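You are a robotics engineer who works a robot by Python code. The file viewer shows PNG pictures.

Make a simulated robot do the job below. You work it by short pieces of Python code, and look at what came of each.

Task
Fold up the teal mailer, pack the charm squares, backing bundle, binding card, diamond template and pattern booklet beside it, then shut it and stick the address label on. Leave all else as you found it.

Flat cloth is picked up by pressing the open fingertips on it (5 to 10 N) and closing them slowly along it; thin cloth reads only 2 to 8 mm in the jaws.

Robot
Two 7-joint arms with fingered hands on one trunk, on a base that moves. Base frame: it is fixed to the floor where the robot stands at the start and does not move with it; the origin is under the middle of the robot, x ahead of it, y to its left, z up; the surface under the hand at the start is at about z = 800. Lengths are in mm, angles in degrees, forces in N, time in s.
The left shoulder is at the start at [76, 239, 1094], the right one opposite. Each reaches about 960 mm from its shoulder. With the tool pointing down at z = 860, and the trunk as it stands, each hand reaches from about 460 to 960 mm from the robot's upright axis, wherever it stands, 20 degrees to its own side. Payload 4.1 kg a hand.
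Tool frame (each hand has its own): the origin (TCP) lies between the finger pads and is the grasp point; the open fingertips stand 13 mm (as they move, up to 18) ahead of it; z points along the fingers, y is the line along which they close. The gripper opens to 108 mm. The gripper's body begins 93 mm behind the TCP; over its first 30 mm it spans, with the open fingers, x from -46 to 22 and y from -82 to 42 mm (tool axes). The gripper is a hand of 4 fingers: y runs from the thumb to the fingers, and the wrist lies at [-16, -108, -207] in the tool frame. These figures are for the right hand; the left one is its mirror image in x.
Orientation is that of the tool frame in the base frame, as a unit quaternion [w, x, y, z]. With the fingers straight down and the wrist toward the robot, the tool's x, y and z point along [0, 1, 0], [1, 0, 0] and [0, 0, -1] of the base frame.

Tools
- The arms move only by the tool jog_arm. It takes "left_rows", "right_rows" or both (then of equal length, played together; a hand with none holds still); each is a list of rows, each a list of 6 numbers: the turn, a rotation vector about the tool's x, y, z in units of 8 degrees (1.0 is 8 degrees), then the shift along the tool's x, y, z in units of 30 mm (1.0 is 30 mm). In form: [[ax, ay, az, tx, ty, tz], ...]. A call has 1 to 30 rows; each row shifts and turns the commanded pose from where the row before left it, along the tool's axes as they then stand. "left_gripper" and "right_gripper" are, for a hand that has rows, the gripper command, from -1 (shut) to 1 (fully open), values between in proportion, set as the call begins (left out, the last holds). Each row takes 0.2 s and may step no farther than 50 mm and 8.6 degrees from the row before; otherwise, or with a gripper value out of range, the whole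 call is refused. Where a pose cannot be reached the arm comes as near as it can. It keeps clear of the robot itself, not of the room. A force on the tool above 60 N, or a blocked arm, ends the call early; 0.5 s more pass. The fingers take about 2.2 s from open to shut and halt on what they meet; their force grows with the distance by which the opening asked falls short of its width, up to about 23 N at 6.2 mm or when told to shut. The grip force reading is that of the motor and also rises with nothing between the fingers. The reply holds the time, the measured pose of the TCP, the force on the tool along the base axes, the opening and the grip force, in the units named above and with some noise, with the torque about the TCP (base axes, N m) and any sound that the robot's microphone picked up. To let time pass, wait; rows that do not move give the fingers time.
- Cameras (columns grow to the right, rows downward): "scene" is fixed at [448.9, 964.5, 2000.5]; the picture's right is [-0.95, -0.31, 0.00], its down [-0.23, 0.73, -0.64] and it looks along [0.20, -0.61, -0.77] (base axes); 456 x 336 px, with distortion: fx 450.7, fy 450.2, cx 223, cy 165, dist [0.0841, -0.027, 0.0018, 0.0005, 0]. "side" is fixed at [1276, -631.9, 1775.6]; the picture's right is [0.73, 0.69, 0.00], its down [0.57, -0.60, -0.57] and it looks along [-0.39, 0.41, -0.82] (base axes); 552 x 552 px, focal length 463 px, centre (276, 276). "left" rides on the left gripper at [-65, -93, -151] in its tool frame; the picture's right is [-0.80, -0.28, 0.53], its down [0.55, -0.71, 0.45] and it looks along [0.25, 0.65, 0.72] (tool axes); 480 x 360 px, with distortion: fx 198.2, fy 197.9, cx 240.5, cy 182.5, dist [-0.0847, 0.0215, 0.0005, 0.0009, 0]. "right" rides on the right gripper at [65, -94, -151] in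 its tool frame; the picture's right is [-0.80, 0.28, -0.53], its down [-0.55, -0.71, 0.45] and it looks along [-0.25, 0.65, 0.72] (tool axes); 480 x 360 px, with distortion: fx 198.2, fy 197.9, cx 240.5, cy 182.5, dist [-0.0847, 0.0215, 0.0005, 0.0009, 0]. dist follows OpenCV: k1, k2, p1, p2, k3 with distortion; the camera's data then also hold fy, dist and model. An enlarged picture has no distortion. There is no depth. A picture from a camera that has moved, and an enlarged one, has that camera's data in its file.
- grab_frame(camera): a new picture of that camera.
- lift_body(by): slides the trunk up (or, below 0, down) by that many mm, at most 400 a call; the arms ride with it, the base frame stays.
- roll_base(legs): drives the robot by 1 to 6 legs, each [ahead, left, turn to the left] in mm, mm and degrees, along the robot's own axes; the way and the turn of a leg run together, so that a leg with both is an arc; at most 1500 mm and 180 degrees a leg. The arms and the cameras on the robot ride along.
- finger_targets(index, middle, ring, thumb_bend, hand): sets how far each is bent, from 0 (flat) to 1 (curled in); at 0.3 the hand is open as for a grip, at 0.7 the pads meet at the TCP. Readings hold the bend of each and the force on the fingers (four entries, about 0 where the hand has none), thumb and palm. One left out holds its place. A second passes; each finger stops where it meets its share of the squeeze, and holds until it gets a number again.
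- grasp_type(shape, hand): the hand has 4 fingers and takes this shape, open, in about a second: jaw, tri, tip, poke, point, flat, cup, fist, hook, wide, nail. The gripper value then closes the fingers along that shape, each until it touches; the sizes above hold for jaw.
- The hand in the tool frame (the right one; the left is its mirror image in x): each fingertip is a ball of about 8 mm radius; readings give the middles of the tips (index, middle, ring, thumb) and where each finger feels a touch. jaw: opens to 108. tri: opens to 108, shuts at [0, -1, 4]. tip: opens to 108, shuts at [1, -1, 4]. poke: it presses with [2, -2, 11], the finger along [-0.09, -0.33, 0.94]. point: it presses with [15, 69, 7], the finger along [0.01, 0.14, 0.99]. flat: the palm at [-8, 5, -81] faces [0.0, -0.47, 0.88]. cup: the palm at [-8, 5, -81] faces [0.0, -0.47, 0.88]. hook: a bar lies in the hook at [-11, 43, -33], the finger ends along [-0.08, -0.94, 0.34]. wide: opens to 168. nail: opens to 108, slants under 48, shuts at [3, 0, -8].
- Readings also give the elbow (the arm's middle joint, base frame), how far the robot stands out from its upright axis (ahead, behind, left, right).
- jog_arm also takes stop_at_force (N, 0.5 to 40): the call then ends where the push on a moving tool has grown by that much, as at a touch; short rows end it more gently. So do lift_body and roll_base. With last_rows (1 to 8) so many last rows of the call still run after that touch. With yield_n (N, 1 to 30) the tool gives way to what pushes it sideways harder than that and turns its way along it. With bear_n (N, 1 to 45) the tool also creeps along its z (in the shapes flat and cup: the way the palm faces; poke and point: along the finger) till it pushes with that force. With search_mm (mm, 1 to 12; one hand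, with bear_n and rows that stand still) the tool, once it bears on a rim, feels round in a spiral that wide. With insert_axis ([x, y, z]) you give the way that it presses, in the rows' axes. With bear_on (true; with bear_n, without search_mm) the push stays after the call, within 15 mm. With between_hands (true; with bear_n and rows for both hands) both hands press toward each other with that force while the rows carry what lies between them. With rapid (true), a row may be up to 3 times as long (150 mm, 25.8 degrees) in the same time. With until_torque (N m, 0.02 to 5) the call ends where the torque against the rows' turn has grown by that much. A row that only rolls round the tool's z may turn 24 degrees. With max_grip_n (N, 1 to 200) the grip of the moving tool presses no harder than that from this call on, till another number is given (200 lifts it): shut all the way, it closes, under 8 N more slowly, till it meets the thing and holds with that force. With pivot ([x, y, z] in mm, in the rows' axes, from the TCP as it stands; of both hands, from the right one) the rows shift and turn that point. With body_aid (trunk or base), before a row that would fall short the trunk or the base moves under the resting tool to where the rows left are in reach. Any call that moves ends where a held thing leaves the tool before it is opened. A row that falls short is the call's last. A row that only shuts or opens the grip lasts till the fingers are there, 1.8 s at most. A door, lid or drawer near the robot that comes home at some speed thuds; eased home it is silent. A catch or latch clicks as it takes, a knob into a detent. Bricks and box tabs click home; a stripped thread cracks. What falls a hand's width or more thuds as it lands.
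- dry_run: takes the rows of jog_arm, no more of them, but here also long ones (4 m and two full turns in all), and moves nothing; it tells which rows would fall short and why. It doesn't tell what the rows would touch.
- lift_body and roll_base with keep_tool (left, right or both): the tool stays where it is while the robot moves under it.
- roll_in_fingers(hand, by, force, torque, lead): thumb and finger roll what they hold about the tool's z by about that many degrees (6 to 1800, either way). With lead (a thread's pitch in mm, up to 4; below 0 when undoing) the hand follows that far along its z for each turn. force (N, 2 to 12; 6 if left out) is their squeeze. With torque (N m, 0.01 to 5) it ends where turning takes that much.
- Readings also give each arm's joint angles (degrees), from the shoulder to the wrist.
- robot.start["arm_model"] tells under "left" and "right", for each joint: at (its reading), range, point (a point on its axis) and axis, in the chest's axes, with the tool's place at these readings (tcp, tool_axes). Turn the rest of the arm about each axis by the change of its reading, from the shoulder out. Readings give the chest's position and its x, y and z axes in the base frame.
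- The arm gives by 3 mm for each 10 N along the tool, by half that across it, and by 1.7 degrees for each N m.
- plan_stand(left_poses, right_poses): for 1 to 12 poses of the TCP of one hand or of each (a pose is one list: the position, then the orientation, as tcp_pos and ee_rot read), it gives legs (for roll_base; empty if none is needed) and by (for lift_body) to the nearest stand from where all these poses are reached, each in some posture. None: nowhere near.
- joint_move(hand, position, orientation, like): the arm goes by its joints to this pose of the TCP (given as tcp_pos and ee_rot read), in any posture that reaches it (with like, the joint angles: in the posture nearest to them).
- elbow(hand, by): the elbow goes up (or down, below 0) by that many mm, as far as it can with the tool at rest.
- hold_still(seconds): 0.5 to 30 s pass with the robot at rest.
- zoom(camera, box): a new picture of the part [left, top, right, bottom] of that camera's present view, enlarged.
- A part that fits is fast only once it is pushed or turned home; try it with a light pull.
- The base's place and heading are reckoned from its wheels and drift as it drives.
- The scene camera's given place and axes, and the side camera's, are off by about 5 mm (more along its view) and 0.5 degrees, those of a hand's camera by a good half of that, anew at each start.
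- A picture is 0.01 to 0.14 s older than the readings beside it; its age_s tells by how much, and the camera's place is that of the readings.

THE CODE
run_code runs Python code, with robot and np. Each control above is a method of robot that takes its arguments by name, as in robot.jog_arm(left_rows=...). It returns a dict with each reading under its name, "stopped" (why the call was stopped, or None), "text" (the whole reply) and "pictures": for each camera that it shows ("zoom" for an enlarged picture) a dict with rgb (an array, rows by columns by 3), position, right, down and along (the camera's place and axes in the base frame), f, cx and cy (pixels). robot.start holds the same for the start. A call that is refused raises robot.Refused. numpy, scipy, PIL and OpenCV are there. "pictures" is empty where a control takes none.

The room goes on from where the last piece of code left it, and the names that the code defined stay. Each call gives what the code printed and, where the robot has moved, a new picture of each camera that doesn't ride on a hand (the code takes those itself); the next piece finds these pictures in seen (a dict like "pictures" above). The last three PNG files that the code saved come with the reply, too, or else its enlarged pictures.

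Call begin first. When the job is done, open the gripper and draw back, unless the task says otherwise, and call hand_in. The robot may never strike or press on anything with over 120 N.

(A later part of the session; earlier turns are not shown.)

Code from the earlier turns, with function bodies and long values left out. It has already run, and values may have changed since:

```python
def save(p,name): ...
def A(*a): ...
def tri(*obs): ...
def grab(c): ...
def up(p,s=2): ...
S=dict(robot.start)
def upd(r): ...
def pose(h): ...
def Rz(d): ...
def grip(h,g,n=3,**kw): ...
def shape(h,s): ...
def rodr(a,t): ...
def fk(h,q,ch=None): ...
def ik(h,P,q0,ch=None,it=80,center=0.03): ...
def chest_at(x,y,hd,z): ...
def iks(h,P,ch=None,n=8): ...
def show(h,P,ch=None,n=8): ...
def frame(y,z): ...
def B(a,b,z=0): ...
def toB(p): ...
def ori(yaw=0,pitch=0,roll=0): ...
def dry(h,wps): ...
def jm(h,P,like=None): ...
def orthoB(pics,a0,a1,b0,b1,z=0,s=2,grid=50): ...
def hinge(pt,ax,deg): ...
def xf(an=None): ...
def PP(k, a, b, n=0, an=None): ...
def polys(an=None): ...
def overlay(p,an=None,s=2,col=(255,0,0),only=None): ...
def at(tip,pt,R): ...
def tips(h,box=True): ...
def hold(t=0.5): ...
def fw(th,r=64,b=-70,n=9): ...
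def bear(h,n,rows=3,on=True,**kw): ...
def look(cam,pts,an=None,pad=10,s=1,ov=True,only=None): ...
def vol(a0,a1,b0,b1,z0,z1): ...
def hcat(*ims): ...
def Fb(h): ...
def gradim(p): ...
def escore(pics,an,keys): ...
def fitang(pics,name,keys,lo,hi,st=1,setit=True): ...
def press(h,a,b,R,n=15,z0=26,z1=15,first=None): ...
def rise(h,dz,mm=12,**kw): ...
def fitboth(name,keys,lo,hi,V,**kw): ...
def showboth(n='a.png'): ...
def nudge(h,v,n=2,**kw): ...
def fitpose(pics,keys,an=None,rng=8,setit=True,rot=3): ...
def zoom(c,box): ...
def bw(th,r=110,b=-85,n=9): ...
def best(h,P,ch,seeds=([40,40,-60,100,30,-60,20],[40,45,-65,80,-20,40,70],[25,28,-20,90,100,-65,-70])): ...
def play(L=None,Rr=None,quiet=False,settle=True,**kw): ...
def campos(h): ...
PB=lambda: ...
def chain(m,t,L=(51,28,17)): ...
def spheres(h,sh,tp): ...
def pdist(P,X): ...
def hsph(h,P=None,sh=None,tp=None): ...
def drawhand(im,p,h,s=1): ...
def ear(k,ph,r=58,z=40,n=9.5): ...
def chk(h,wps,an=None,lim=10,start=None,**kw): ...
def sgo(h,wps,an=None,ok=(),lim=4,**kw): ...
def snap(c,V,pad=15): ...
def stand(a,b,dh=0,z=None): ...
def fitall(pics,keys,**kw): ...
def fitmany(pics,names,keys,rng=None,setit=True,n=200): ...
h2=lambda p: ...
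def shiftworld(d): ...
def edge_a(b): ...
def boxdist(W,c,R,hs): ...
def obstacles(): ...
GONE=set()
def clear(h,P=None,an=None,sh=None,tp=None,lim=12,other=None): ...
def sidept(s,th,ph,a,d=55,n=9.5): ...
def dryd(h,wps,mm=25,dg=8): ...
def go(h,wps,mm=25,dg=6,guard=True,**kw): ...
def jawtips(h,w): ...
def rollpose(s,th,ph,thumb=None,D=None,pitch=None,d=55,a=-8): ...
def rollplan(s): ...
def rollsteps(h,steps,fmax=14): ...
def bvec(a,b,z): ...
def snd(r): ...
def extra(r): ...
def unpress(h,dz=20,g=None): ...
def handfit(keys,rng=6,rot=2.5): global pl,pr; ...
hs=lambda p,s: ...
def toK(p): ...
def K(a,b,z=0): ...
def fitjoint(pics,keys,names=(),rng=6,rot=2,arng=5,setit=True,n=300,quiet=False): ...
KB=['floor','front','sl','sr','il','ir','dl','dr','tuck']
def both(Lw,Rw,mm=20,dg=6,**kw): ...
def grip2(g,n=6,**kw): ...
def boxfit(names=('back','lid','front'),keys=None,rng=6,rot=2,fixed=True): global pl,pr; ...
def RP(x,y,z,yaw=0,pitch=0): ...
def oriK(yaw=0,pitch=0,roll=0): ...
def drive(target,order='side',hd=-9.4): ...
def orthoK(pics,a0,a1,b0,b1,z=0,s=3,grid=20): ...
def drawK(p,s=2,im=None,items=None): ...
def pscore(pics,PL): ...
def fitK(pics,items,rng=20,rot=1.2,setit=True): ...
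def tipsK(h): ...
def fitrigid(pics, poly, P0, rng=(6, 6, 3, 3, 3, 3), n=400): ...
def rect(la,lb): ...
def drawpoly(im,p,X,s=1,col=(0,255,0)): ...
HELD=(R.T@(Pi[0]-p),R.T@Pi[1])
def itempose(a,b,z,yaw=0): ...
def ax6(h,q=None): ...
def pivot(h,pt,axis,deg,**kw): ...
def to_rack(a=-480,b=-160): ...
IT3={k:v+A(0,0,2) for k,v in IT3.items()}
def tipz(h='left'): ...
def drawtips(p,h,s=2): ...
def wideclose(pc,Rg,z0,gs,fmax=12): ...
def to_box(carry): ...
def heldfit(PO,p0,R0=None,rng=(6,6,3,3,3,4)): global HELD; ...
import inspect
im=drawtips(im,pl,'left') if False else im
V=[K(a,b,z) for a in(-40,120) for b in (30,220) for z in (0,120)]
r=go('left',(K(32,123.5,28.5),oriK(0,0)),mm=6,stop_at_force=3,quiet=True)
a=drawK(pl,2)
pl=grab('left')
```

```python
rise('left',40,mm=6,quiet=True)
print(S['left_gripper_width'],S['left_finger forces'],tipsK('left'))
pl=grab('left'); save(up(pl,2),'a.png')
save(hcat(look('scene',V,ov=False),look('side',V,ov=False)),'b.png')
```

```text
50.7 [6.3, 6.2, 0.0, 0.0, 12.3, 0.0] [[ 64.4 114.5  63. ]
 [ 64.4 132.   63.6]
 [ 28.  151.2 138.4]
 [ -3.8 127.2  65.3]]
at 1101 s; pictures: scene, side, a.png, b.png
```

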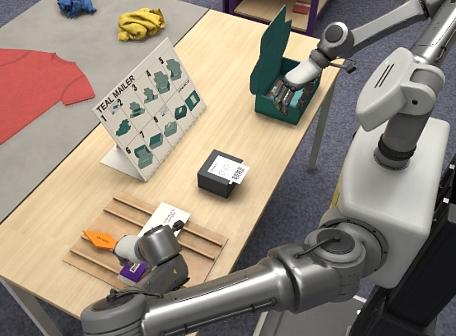

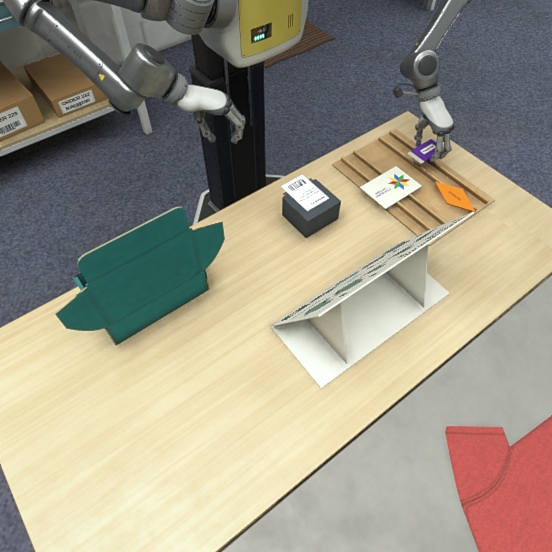

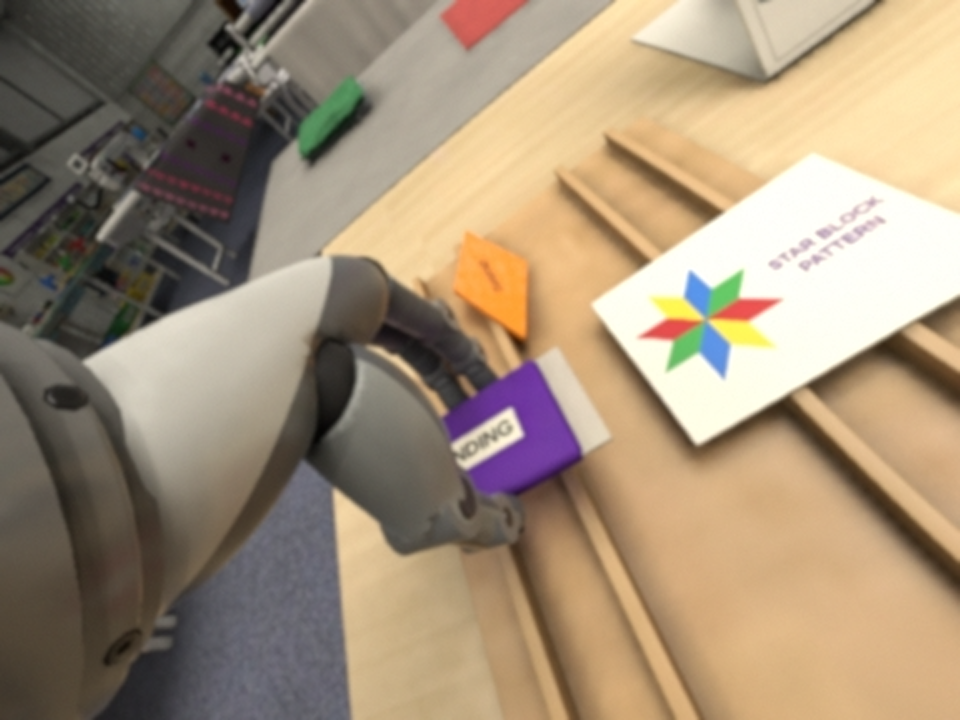

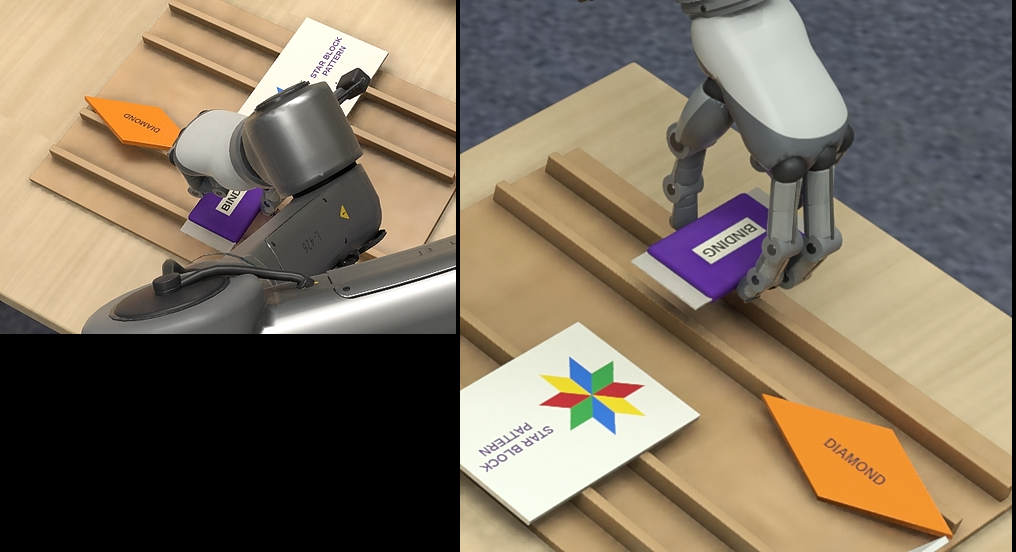

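```python
GONE.add('bi')
to_box(lambda:RP(500,170,1020,-15,0))
print(S['left_gripper_width'],S['left_finger forces'])
print(chk('left',[(B(-50,130,170),ori(-30))]))
go('left',(B(-50,130,170),ori(-30)),mm=18,dg=4,quiet=True)
go('right',(B(-50,-200,170),ori(68)),mm=25,dg=6,quiet=True)
boxfit(names=(),rng=14,rot=2.5,fixed=False)
```

```text
50.6 [6.2, 6.1, 0.1, 0.1, 12.4, 0.0]
[15.2, -337.3, -8.4]
50.5 [6.0, 6.8, 0.0, 0.0, 12.9, 0.0]
{}
(array([ 597.5, -409.4,  800. ]), -10.97, {}, 0.43)
at 1118 s; pictures: scene, side, a.png
```

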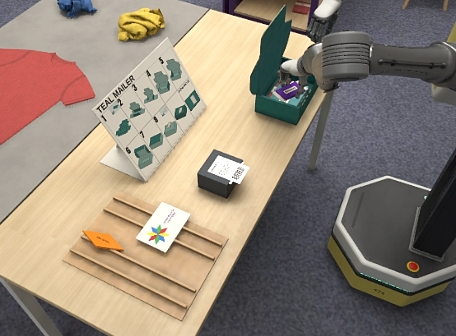

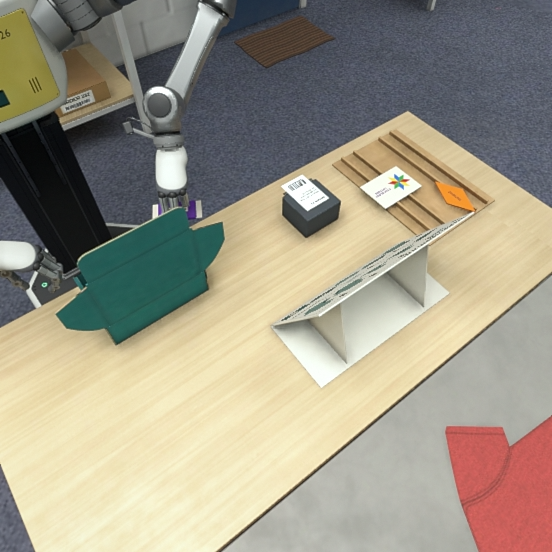

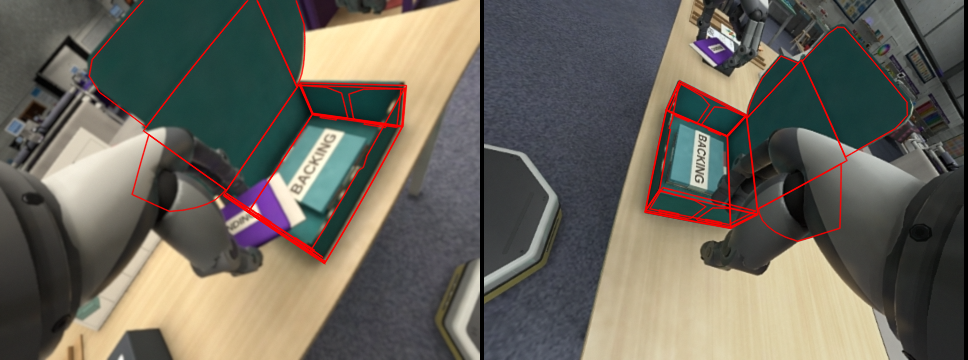

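```python
R0=A([0,1,0],[1,0,0],[0,0,-1]) if False else np.array([[0,1,0],[1,0,0],[0,0,-1.]])
PO=np.array([[-27,-57.5,0],[-27,57.5,0],[27,57.5,0],[27,-57.5,0.]])
heldfit(PO,[5,0,5],R0,rng=(4,4,3,2,2,3))
P=itempose(6,0,110); print(toB(P[0]))
print(chk('left',[(B(-20,20,170),P[1]),P]))
sgo('left',[(B(-20,20,170),P[1]),P],mm=15,dg=4,quiet=True)
pl=grab('left');pr=grab('right')
p,R=pose('left'); X=p+R@HELD[0]+PO@(R@HELD[1]).T
save(hcat(drawpoly(overlay(pl,s=2),pl,X) if False else overlay(pl,s=2),overlay(pr,s=2)),'b.png')
print(toB(X))
```

```text
fit [-2.3 -0.1  7.5 -1.9 -0.5  0.8] 0.68
[ 4.9 -2.3 -2.5] [-1.9 -0.5  0.8]
[  8.2  -4.9 107.3]
{}
[[-20.6 -55.4 109.7]
 [-20.1  59.6 109. ]
 [ 33.9  59.3 109. ]
 [ 33.4 -55.7 109.6]]
at 1122 s; pictures: scene, side, a.png, b.png
```

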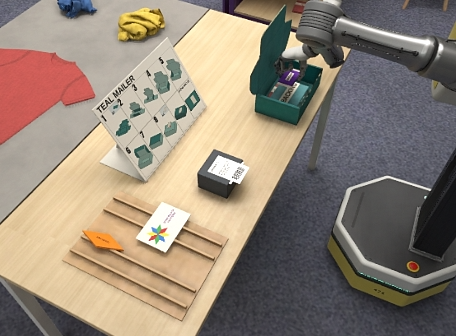

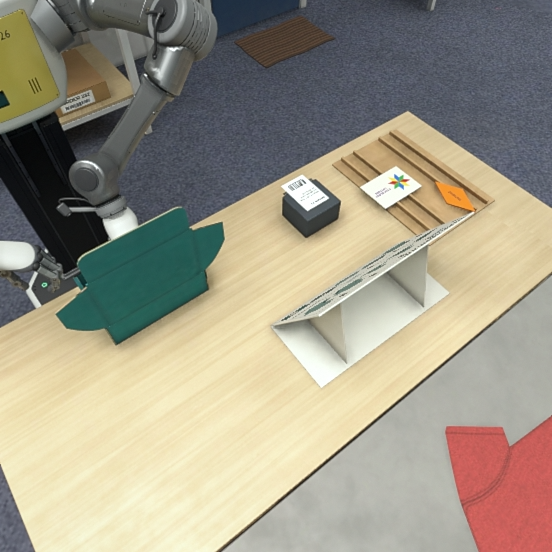

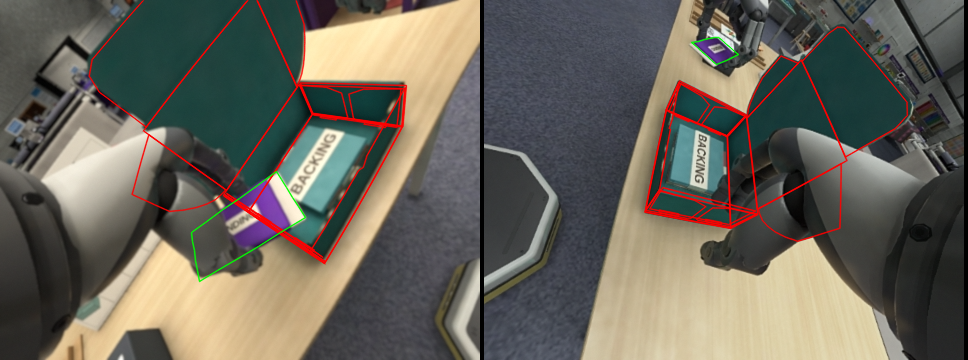

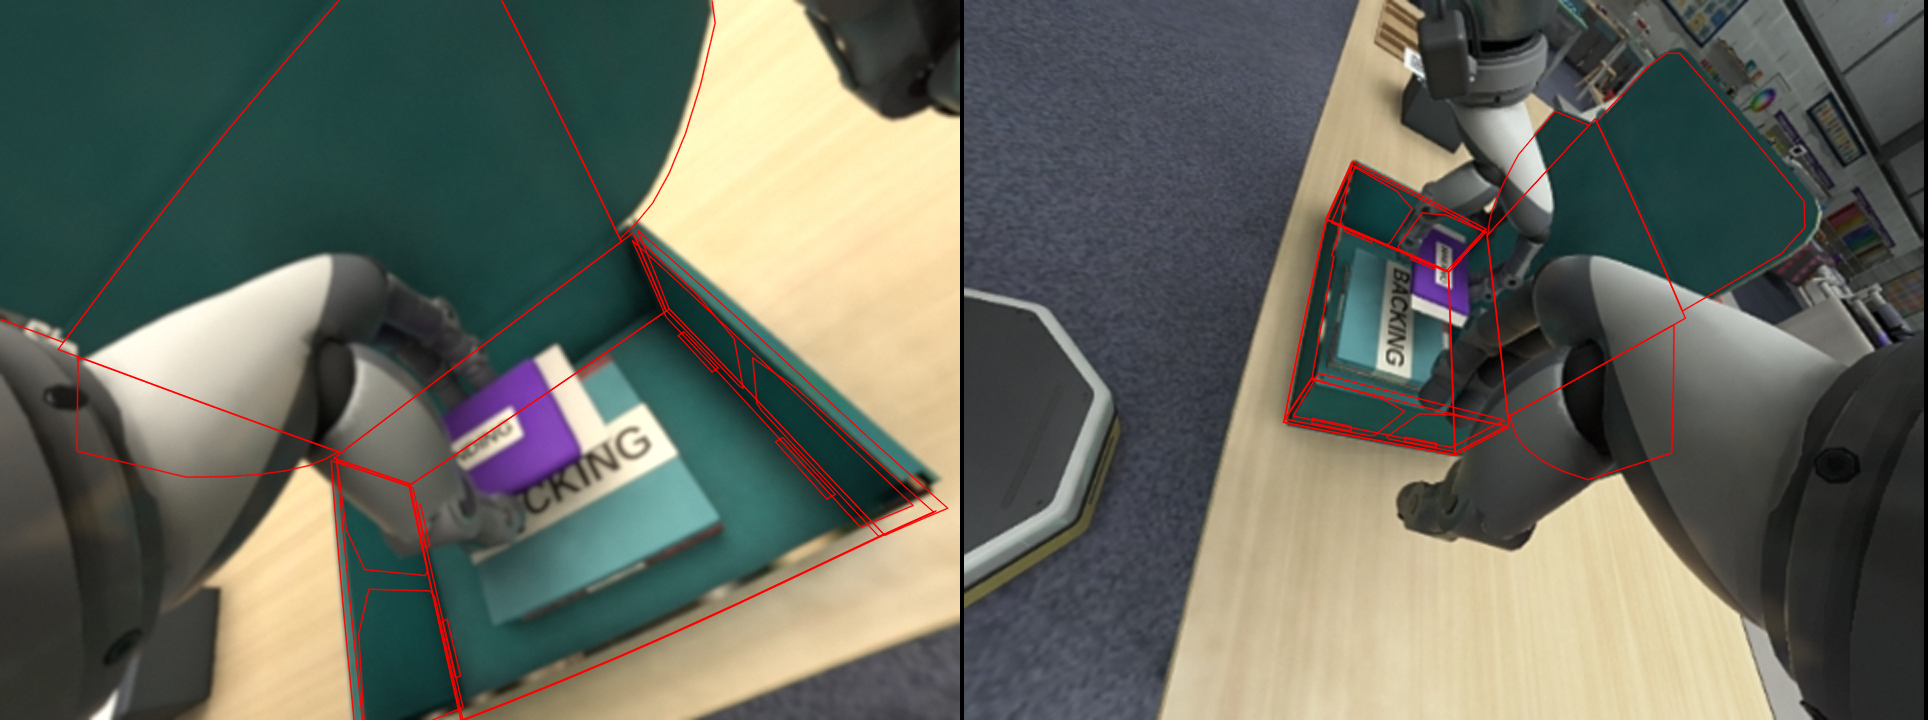

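```python
fitjoint([pl,pr],KB,[],rng=10,rot=2.5)
save(hcat(overlay(pl,s=2),overlay(pr,s=2)),'b.png')
P=(B(6,-4,60),ori(0)); print(chk('left',[P]))
sgo('left',P,mm=10,quiet=True)
r=go('left',(B(6,-4,34),ori(0)),mm=4,stop_at_force=2.5,quiet=True); print(r['stopped'],toB(pose('left')[0]),tips('left'),S['left_finger forces'])
pl=grab('left');pr=grab('right'); save(hcat(overlay(pl,s=2),overlay(pr,s=2)),'a.png')
```

```text
(array([ 600., -414.,  800.]), -10.5, {}, 0.36)
{}
  !! stopped in row 7 (left hand): the force on the tool changed by as much as was asked; the commanded pose now lies on the row's line, as far along as the tool got []
stopped in row 7 (left hand): the force on the tool changed by as much as was asked; the commanded pose now lies on the row's line, as far along as the tool got [ 6.2 -5.2 43.6] [[ 39.  -14.1  39.2]
 [ 39.2   5.2  38.8]
 [  1.7  21.7 114.5]
 [-29.2  -2.1  41.1]] [6.6, 7.9, 0.1, 0.0, 12.7, 0.0]
at 1126 s; pictures: scene, side, b.png, a.png
```

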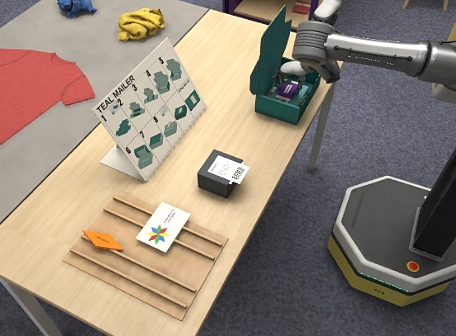

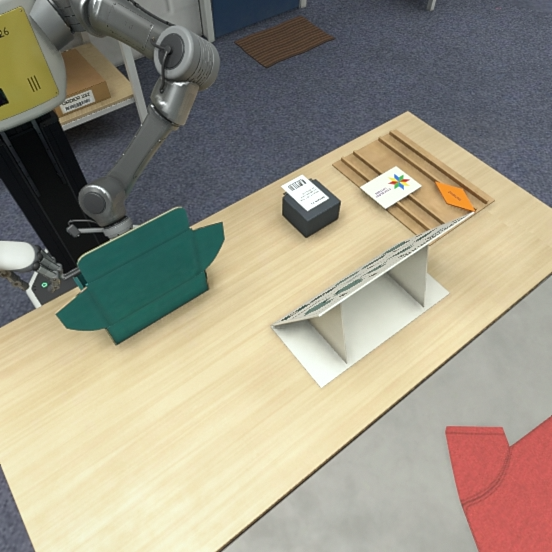

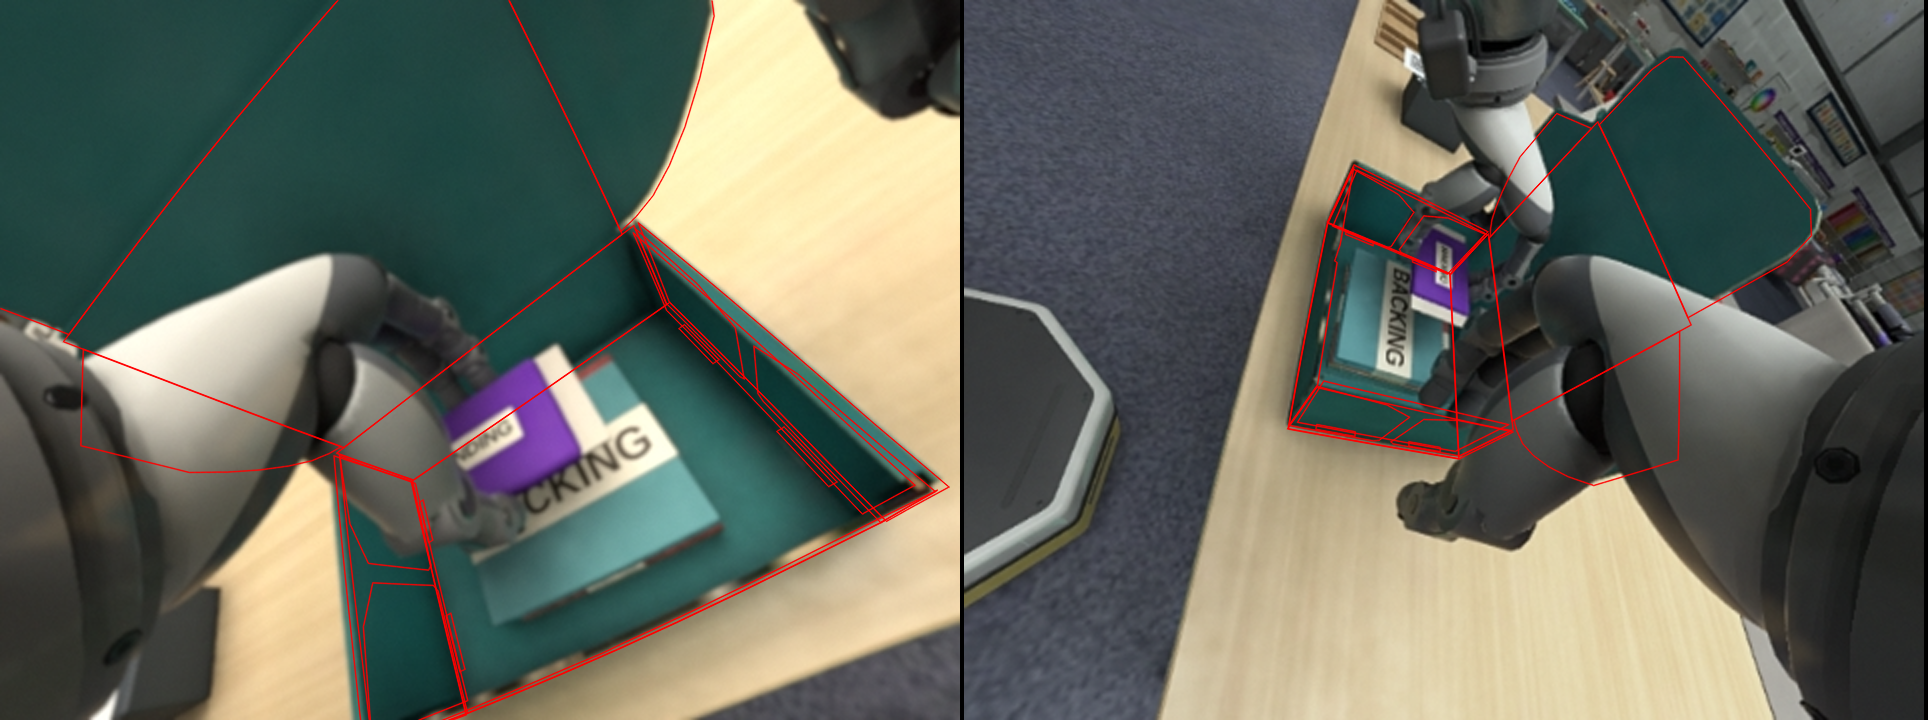

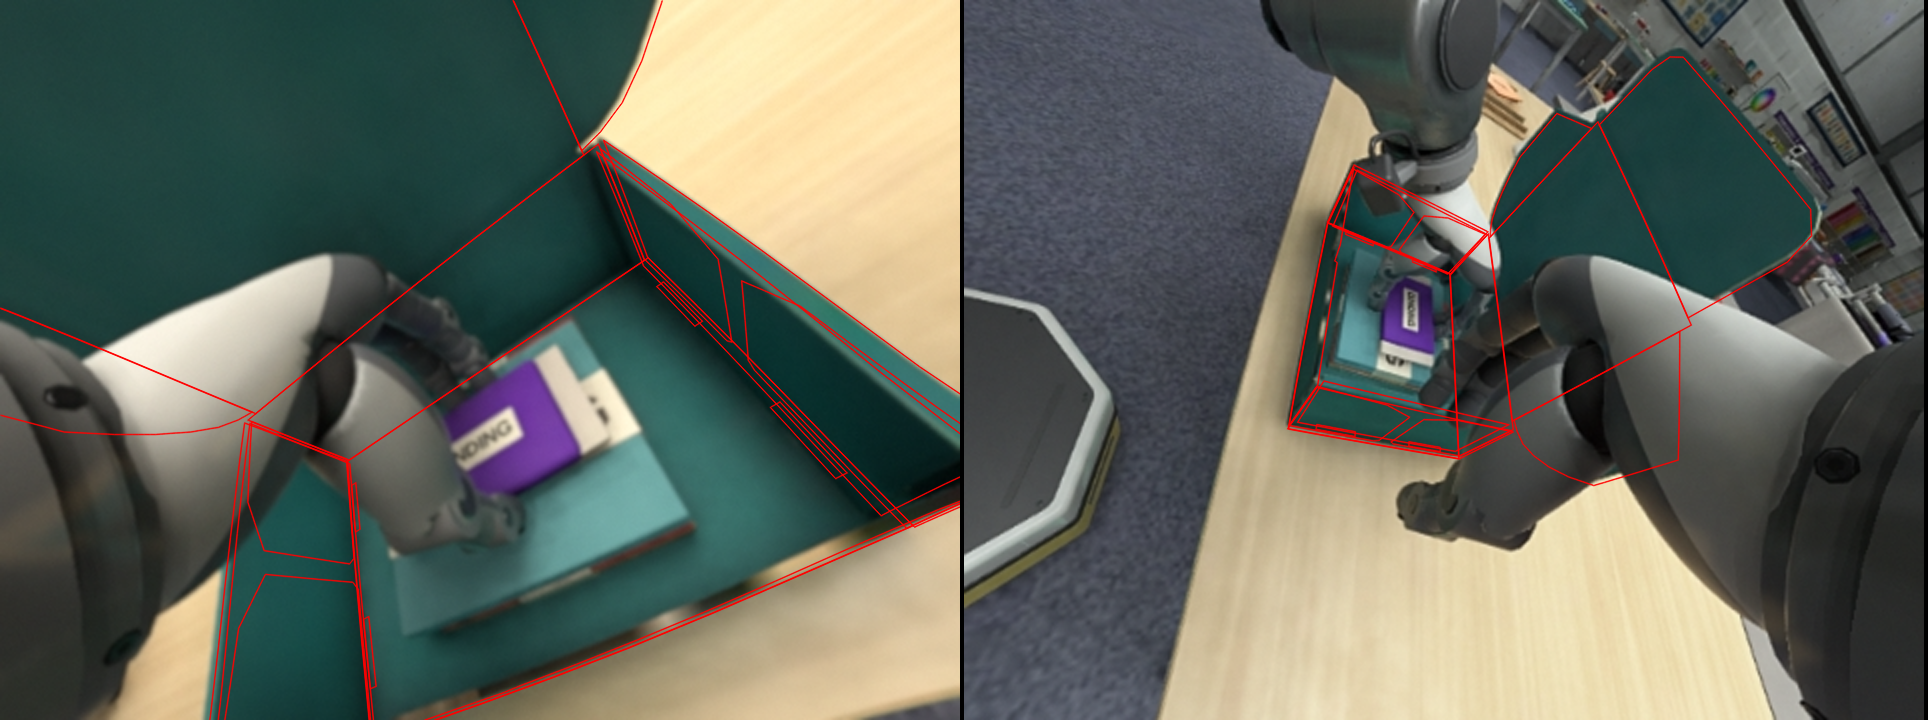

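```python
rise('left',1.5,mm=2,quiet=True)
grip('left',0.25,6,max_grip_n=200); print(S['left_gripper_width'],S['left_finger forces'],tips('left'))
rise('left',70,mm=8,quiet=True)
go('left',(B(-30,30,170),ori(-10)),mm=20,quiet=True)
pl=grab('left');pr=grab('right'); save(hcat(overlay(pl,s=2),overlay(pr,s=2)),'a.png')
```

```text
66.7 [0.1, 0.0, 0.0, 0.1, 0.0, 0.0] [[ 47.2 -13.4  40.4]
 [ 47.5   5.9  39.9]
 [ -1.9  22.2 104.5]
 [-36.   -0.3  40.6]]
at 1134 s; pictures: scene, side, a.png
```

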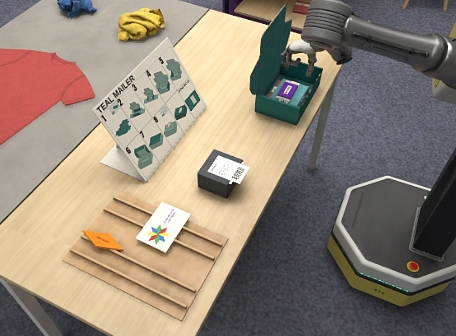

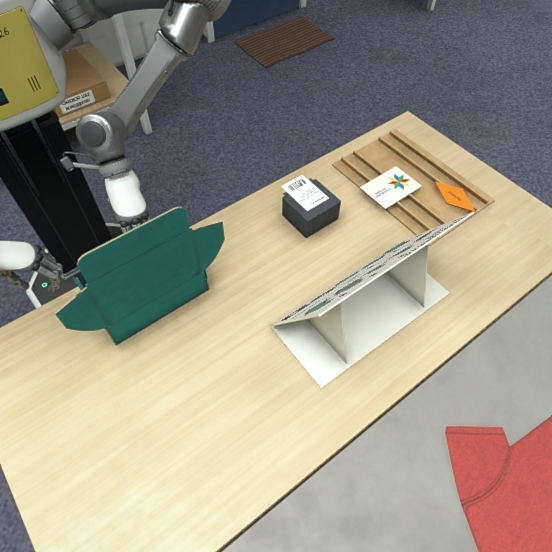

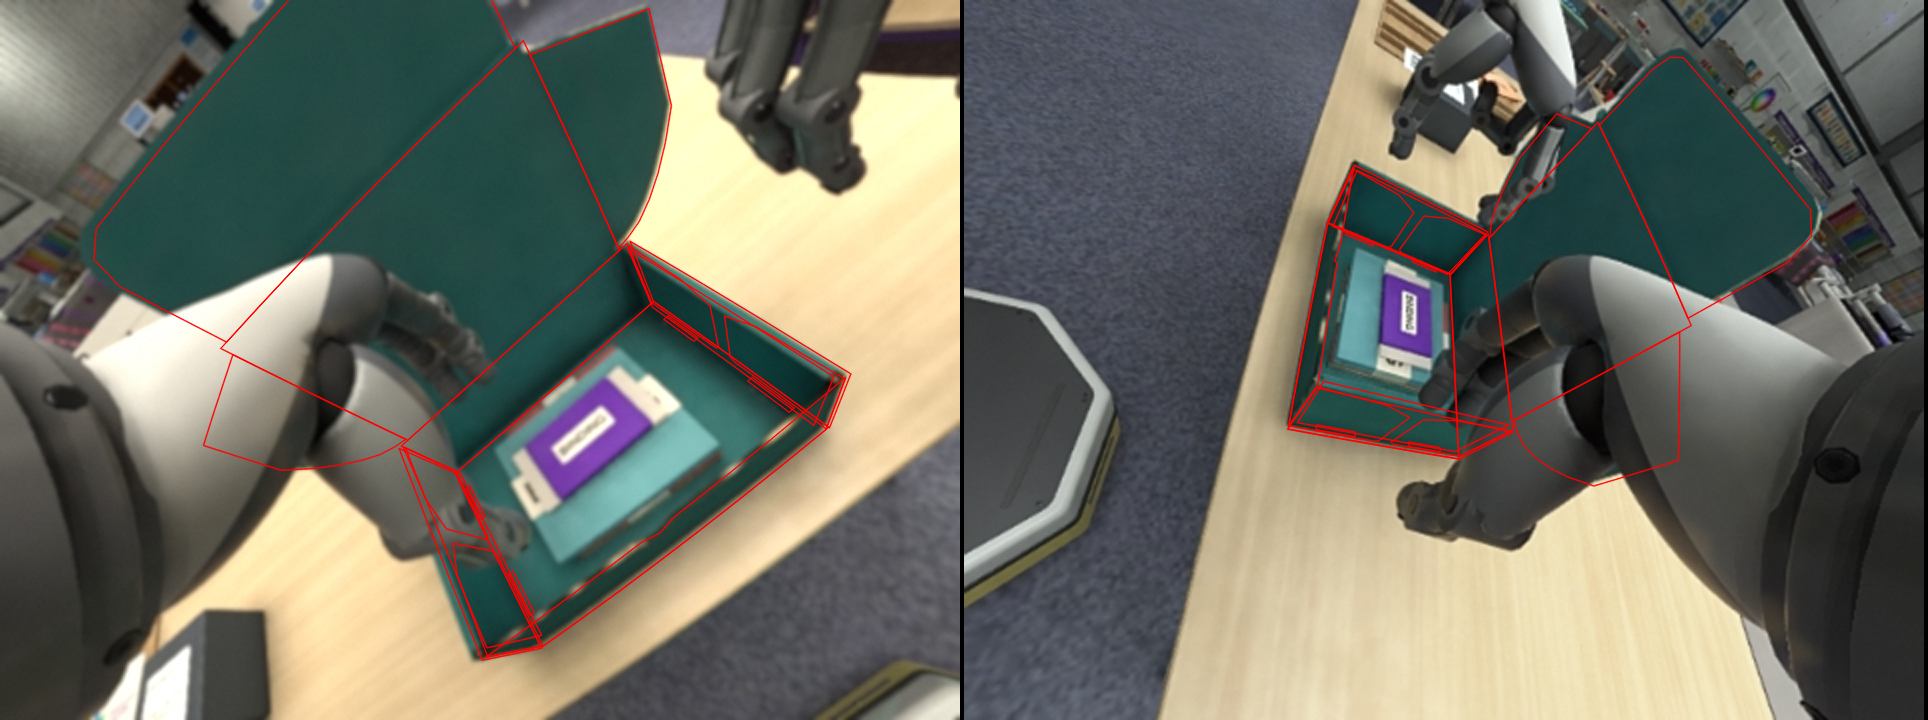

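```python
to_rack()
print(toK(pose('left')[0]))
P=(K(150,130,130),oriK(-30,0)); print(chk('left',[P]),dryd('left',[P]))
go('left',P,mm=25,dg=6,quiet=True)
p1=grab('left'); fitK([p1],['bk','di'],rng=16,rot=1.5)
P=(K(185,150,80),oriK(-90,0)); print(chk('left',[P]),dryd('left',[P]))
go('left',P,mm=20,dg=6,quiet=True)
p2=grab('left')
save(hcat(drawK(p1,2),drawK(p2,2)),'a.png')
```

```text
[298.7, 260.1, -8.9]
[-40.1  24.6 238.1]
{} every row is in reach
[800.7 317.4 800. ] -11.11 0.63
{} every row is in reach
at 1150 s; pictures: scene, side, a.png
```

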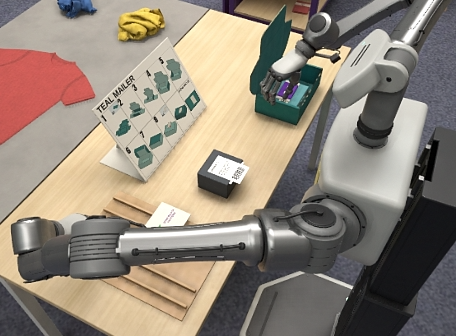

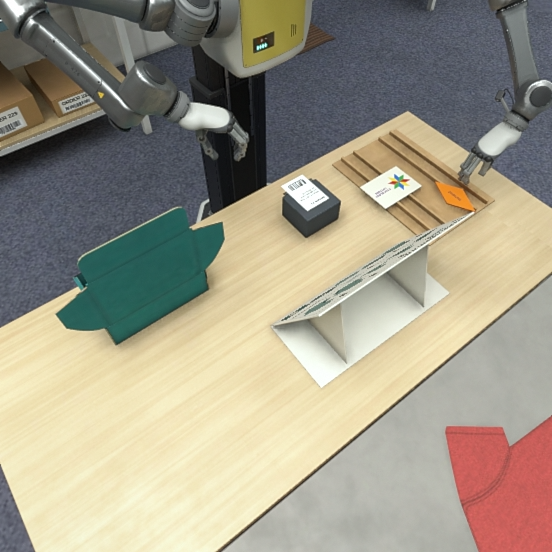

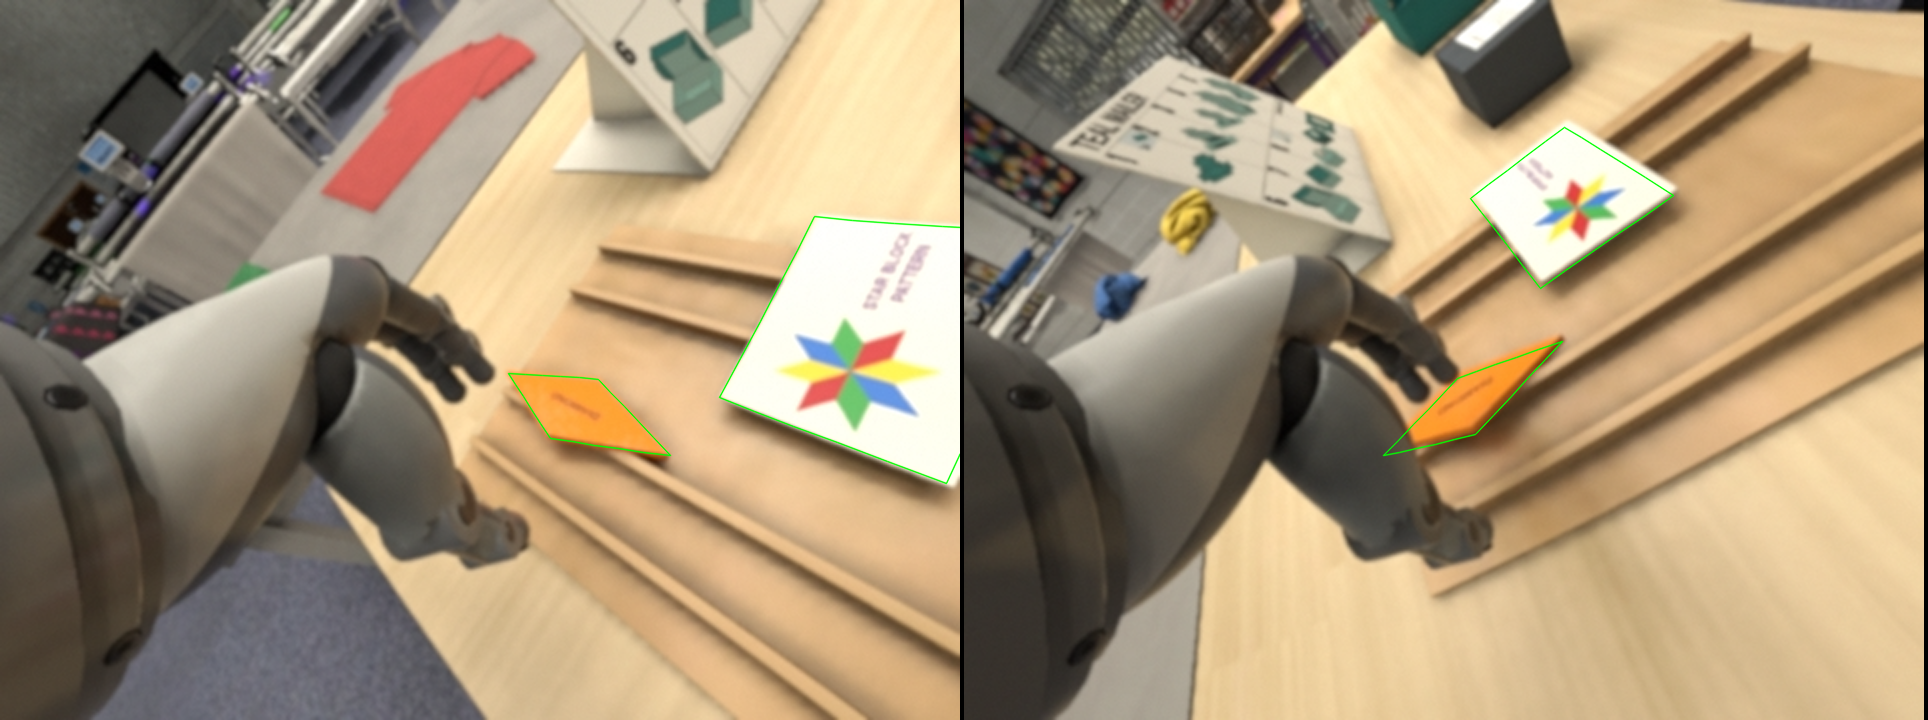

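```python
views=[]
for P in [(K(150,170,70),oriK(-12,-15)),(K(120,160,50),oriK(-12,0)),(K(150,100,60),oriK(10,-10))]:
    print(chk('left',[P]),dryd('left',[P]))
    go('left',P,mm=20,dg=6,quiet=True); hold(0.5)
    views.append(snap('left',[K(a,b,z) for a in (70,275) for b in (45,165) for z in (0,30)]))
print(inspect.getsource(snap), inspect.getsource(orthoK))
save(hcat(*[drawK(v,1) for v in views]),'a.png')
```

```text
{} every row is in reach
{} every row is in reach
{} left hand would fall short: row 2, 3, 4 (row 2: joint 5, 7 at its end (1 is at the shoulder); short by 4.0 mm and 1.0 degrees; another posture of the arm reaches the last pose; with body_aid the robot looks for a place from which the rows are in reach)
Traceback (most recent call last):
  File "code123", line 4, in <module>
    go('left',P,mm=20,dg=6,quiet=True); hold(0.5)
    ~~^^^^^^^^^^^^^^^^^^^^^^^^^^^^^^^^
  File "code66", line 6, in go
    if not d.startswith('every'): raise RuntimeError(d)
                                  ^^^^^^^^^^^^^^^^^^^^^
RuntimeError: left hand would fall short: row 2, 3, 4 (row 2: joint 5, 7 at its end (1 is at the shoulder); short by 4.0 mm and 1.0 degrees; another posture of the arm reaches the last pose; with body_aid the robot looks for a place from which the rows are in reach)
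at 1158 s; pictures: scene, side, 1372_zoom.png, 1379_zoom.png
```

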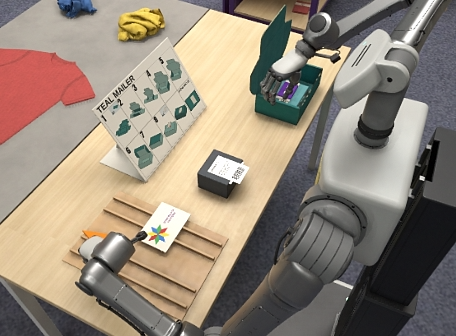

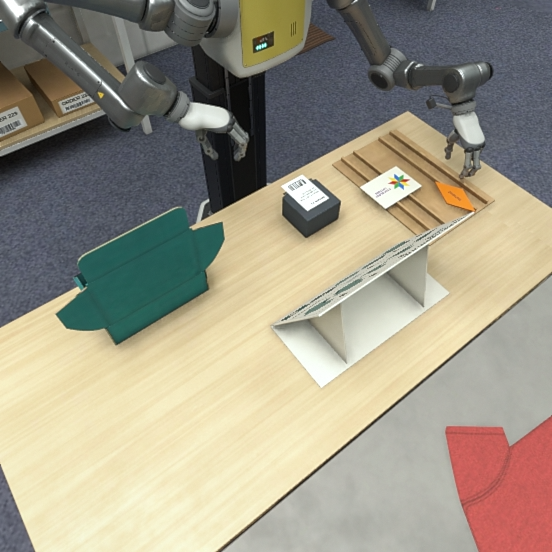

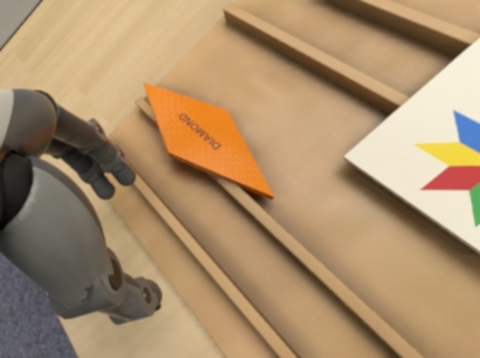

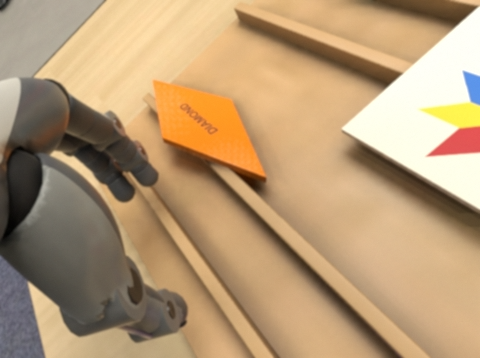

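```python
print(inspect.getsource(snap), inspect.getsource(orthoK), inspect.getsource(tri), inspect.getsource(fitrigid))
print([toK(v['position']) for v in views])
save(hcat(up(views[0],2),up(views[1],2)),'a.png')
```

```text
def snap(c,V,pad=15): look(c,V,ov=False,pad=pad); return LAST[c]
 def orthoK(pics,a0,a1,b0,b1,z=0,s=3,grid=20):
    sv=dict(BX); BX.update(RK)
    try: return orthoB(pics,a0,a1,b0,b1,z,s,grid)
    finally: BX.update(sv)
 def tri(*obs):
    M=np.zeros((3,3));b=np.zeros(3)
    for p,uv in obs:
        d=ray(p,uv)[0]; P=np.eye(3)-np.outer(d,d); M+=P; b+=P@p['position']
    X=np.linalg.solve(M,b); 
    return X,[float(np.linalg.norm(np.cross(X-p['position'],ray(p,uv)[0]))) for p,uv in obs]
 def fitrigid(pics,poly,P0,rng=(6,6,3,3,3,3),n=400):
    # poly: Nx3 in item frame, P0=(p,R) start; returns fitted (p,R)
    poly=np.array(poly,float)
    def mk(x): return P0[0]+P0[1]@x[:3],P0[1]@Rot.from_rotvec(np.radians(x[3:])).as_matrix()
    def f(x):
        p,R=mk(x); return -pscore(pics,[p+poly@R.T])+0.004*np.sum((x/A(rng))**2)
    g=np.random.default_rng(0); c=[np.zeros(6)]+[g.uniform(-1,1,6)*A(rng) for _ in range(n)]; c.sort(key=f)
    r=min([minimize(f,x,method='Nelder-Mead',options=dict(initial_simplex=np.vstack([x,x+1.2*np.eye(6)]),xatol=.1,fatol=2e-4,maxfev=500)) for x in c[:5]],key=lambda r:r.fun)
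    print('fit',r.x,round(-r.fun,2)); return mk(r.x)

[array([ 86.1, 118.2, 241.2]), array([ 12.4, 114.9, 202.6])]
at 1158 s; pictures: a.png
```

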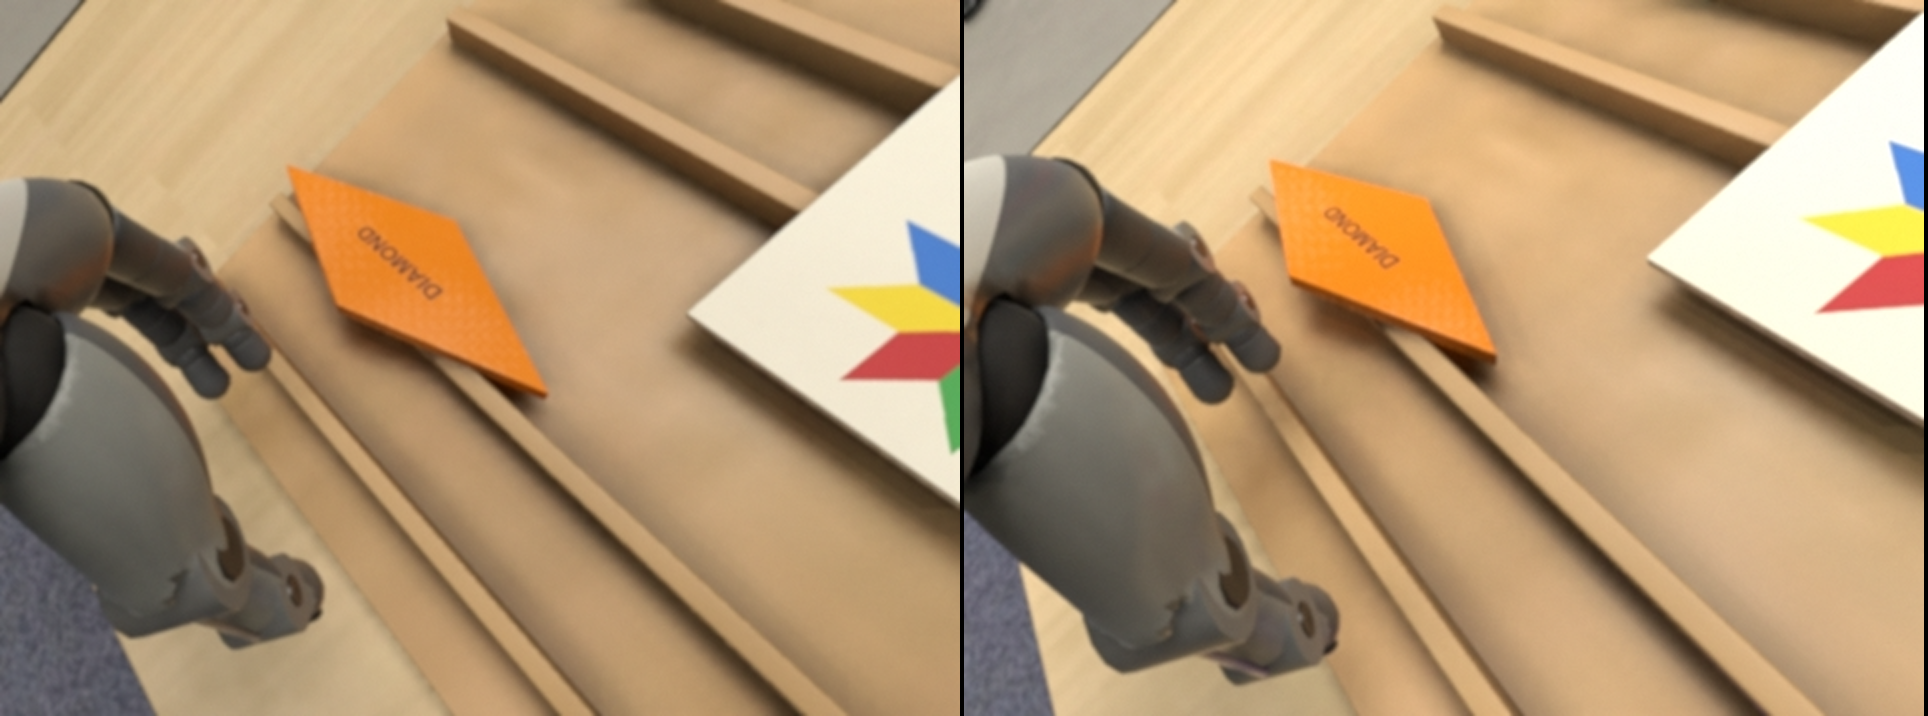

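```python
v0,v1=views
def u(x,y,off=0): return ((x-off+.5)/2-.5,(y+.5)/2-.5)
C=[]
for q0,q1 in [((546,393),(1496,355)),((337,303),(1291,277)),((288,166),(1270,160)),((455,220),(1428,199)),((688,314),(1648,258)),((271,205),(1250,197)),((447,22),(1434,18))]:
    X,e=tri((v0,u(*q0)),(v1,u(*q1,964))); print(toK(X),np.round(e,1)); C.append(toK(X))
ims=[orthoK([v],40,280,40,170,z=20,s=3.5,grid=10) for v in views]
save(hcat(*ims),'a.png')
```

```text
[114.8  89.2  18. ] [0.7 0.7]
[191.6 118.   27.5] [0.4 0.4]
[263.6  88.8  20.3] [0.5 0.5]
[189.9  59.2   7.9] [0.7 0.7]
[103.5  42.1  21.8] [0.8 0.8]
[256.1 107.1  19.1] [0.5 0.5]
[256.6  -3.7  17.2] [1. 1.]
at 1158 s; pictures: a.png
```

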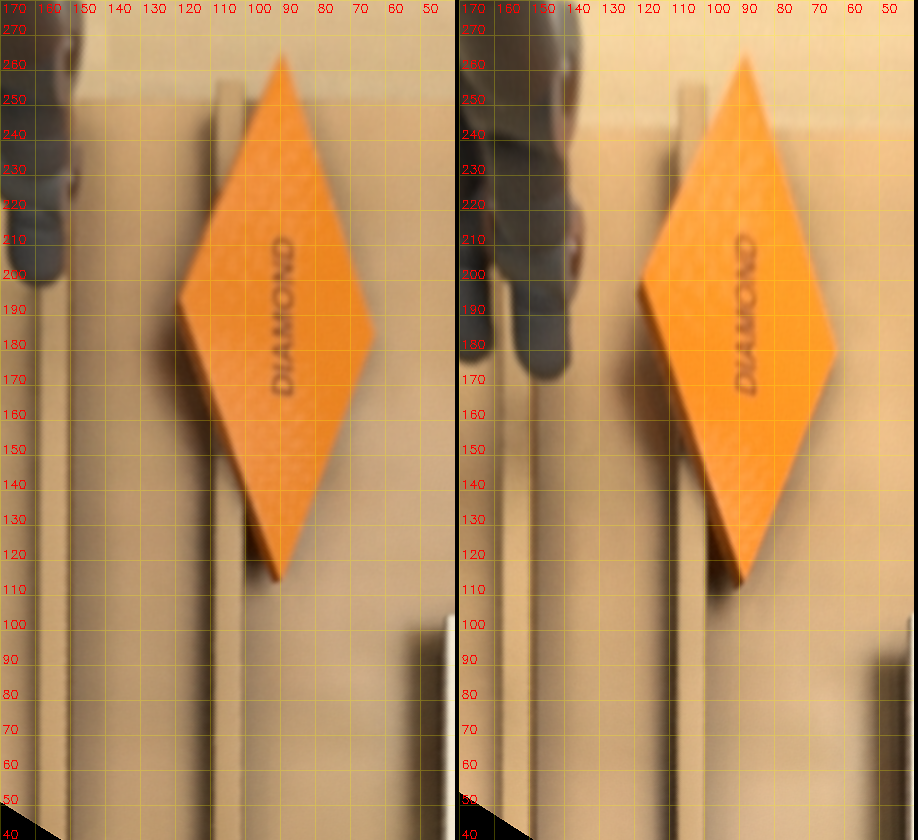

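```python
IT3['di']=np.array([[114.8,89.2,18.],[190.5,118.3,27.5],[263.6,88.8,19.3],[189.9,59.2,8.5]])
go('left',(K(80,120,130),oriK(-15,-10)),mm=20,quiet=True)
shape('left','flat')
r=upd(robot.finger_targets(ring=0.9,hand='left')); hold(0.5)
print(S['left_fingertips'],S['left_joint angles'] if 'left_joint angles' in S else [k for k in S if k.startswith('left')])
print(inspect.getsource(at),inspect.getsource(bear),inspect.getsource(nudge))
```

```text
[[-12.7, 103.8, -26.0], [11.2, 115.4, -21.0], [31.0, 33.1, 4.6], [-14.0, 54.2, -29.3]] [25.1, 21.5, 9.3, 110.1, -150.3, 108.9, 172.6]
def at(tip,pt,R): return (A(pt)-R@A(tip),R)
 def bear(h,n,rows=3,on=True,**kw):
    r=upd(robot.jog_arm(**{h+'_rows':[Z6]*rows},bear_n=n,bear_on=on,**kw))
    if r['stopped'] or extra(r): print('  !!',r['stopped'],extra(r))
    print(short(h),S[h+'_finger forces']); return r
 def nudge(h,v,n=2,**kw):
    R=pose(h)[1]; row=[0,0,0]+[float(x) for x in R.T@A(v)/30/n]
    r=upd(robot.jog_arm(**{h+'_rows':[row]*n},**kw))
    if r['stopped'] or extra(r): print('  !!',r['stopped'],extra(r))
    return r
at 1163 s; pictures: scene, side
```

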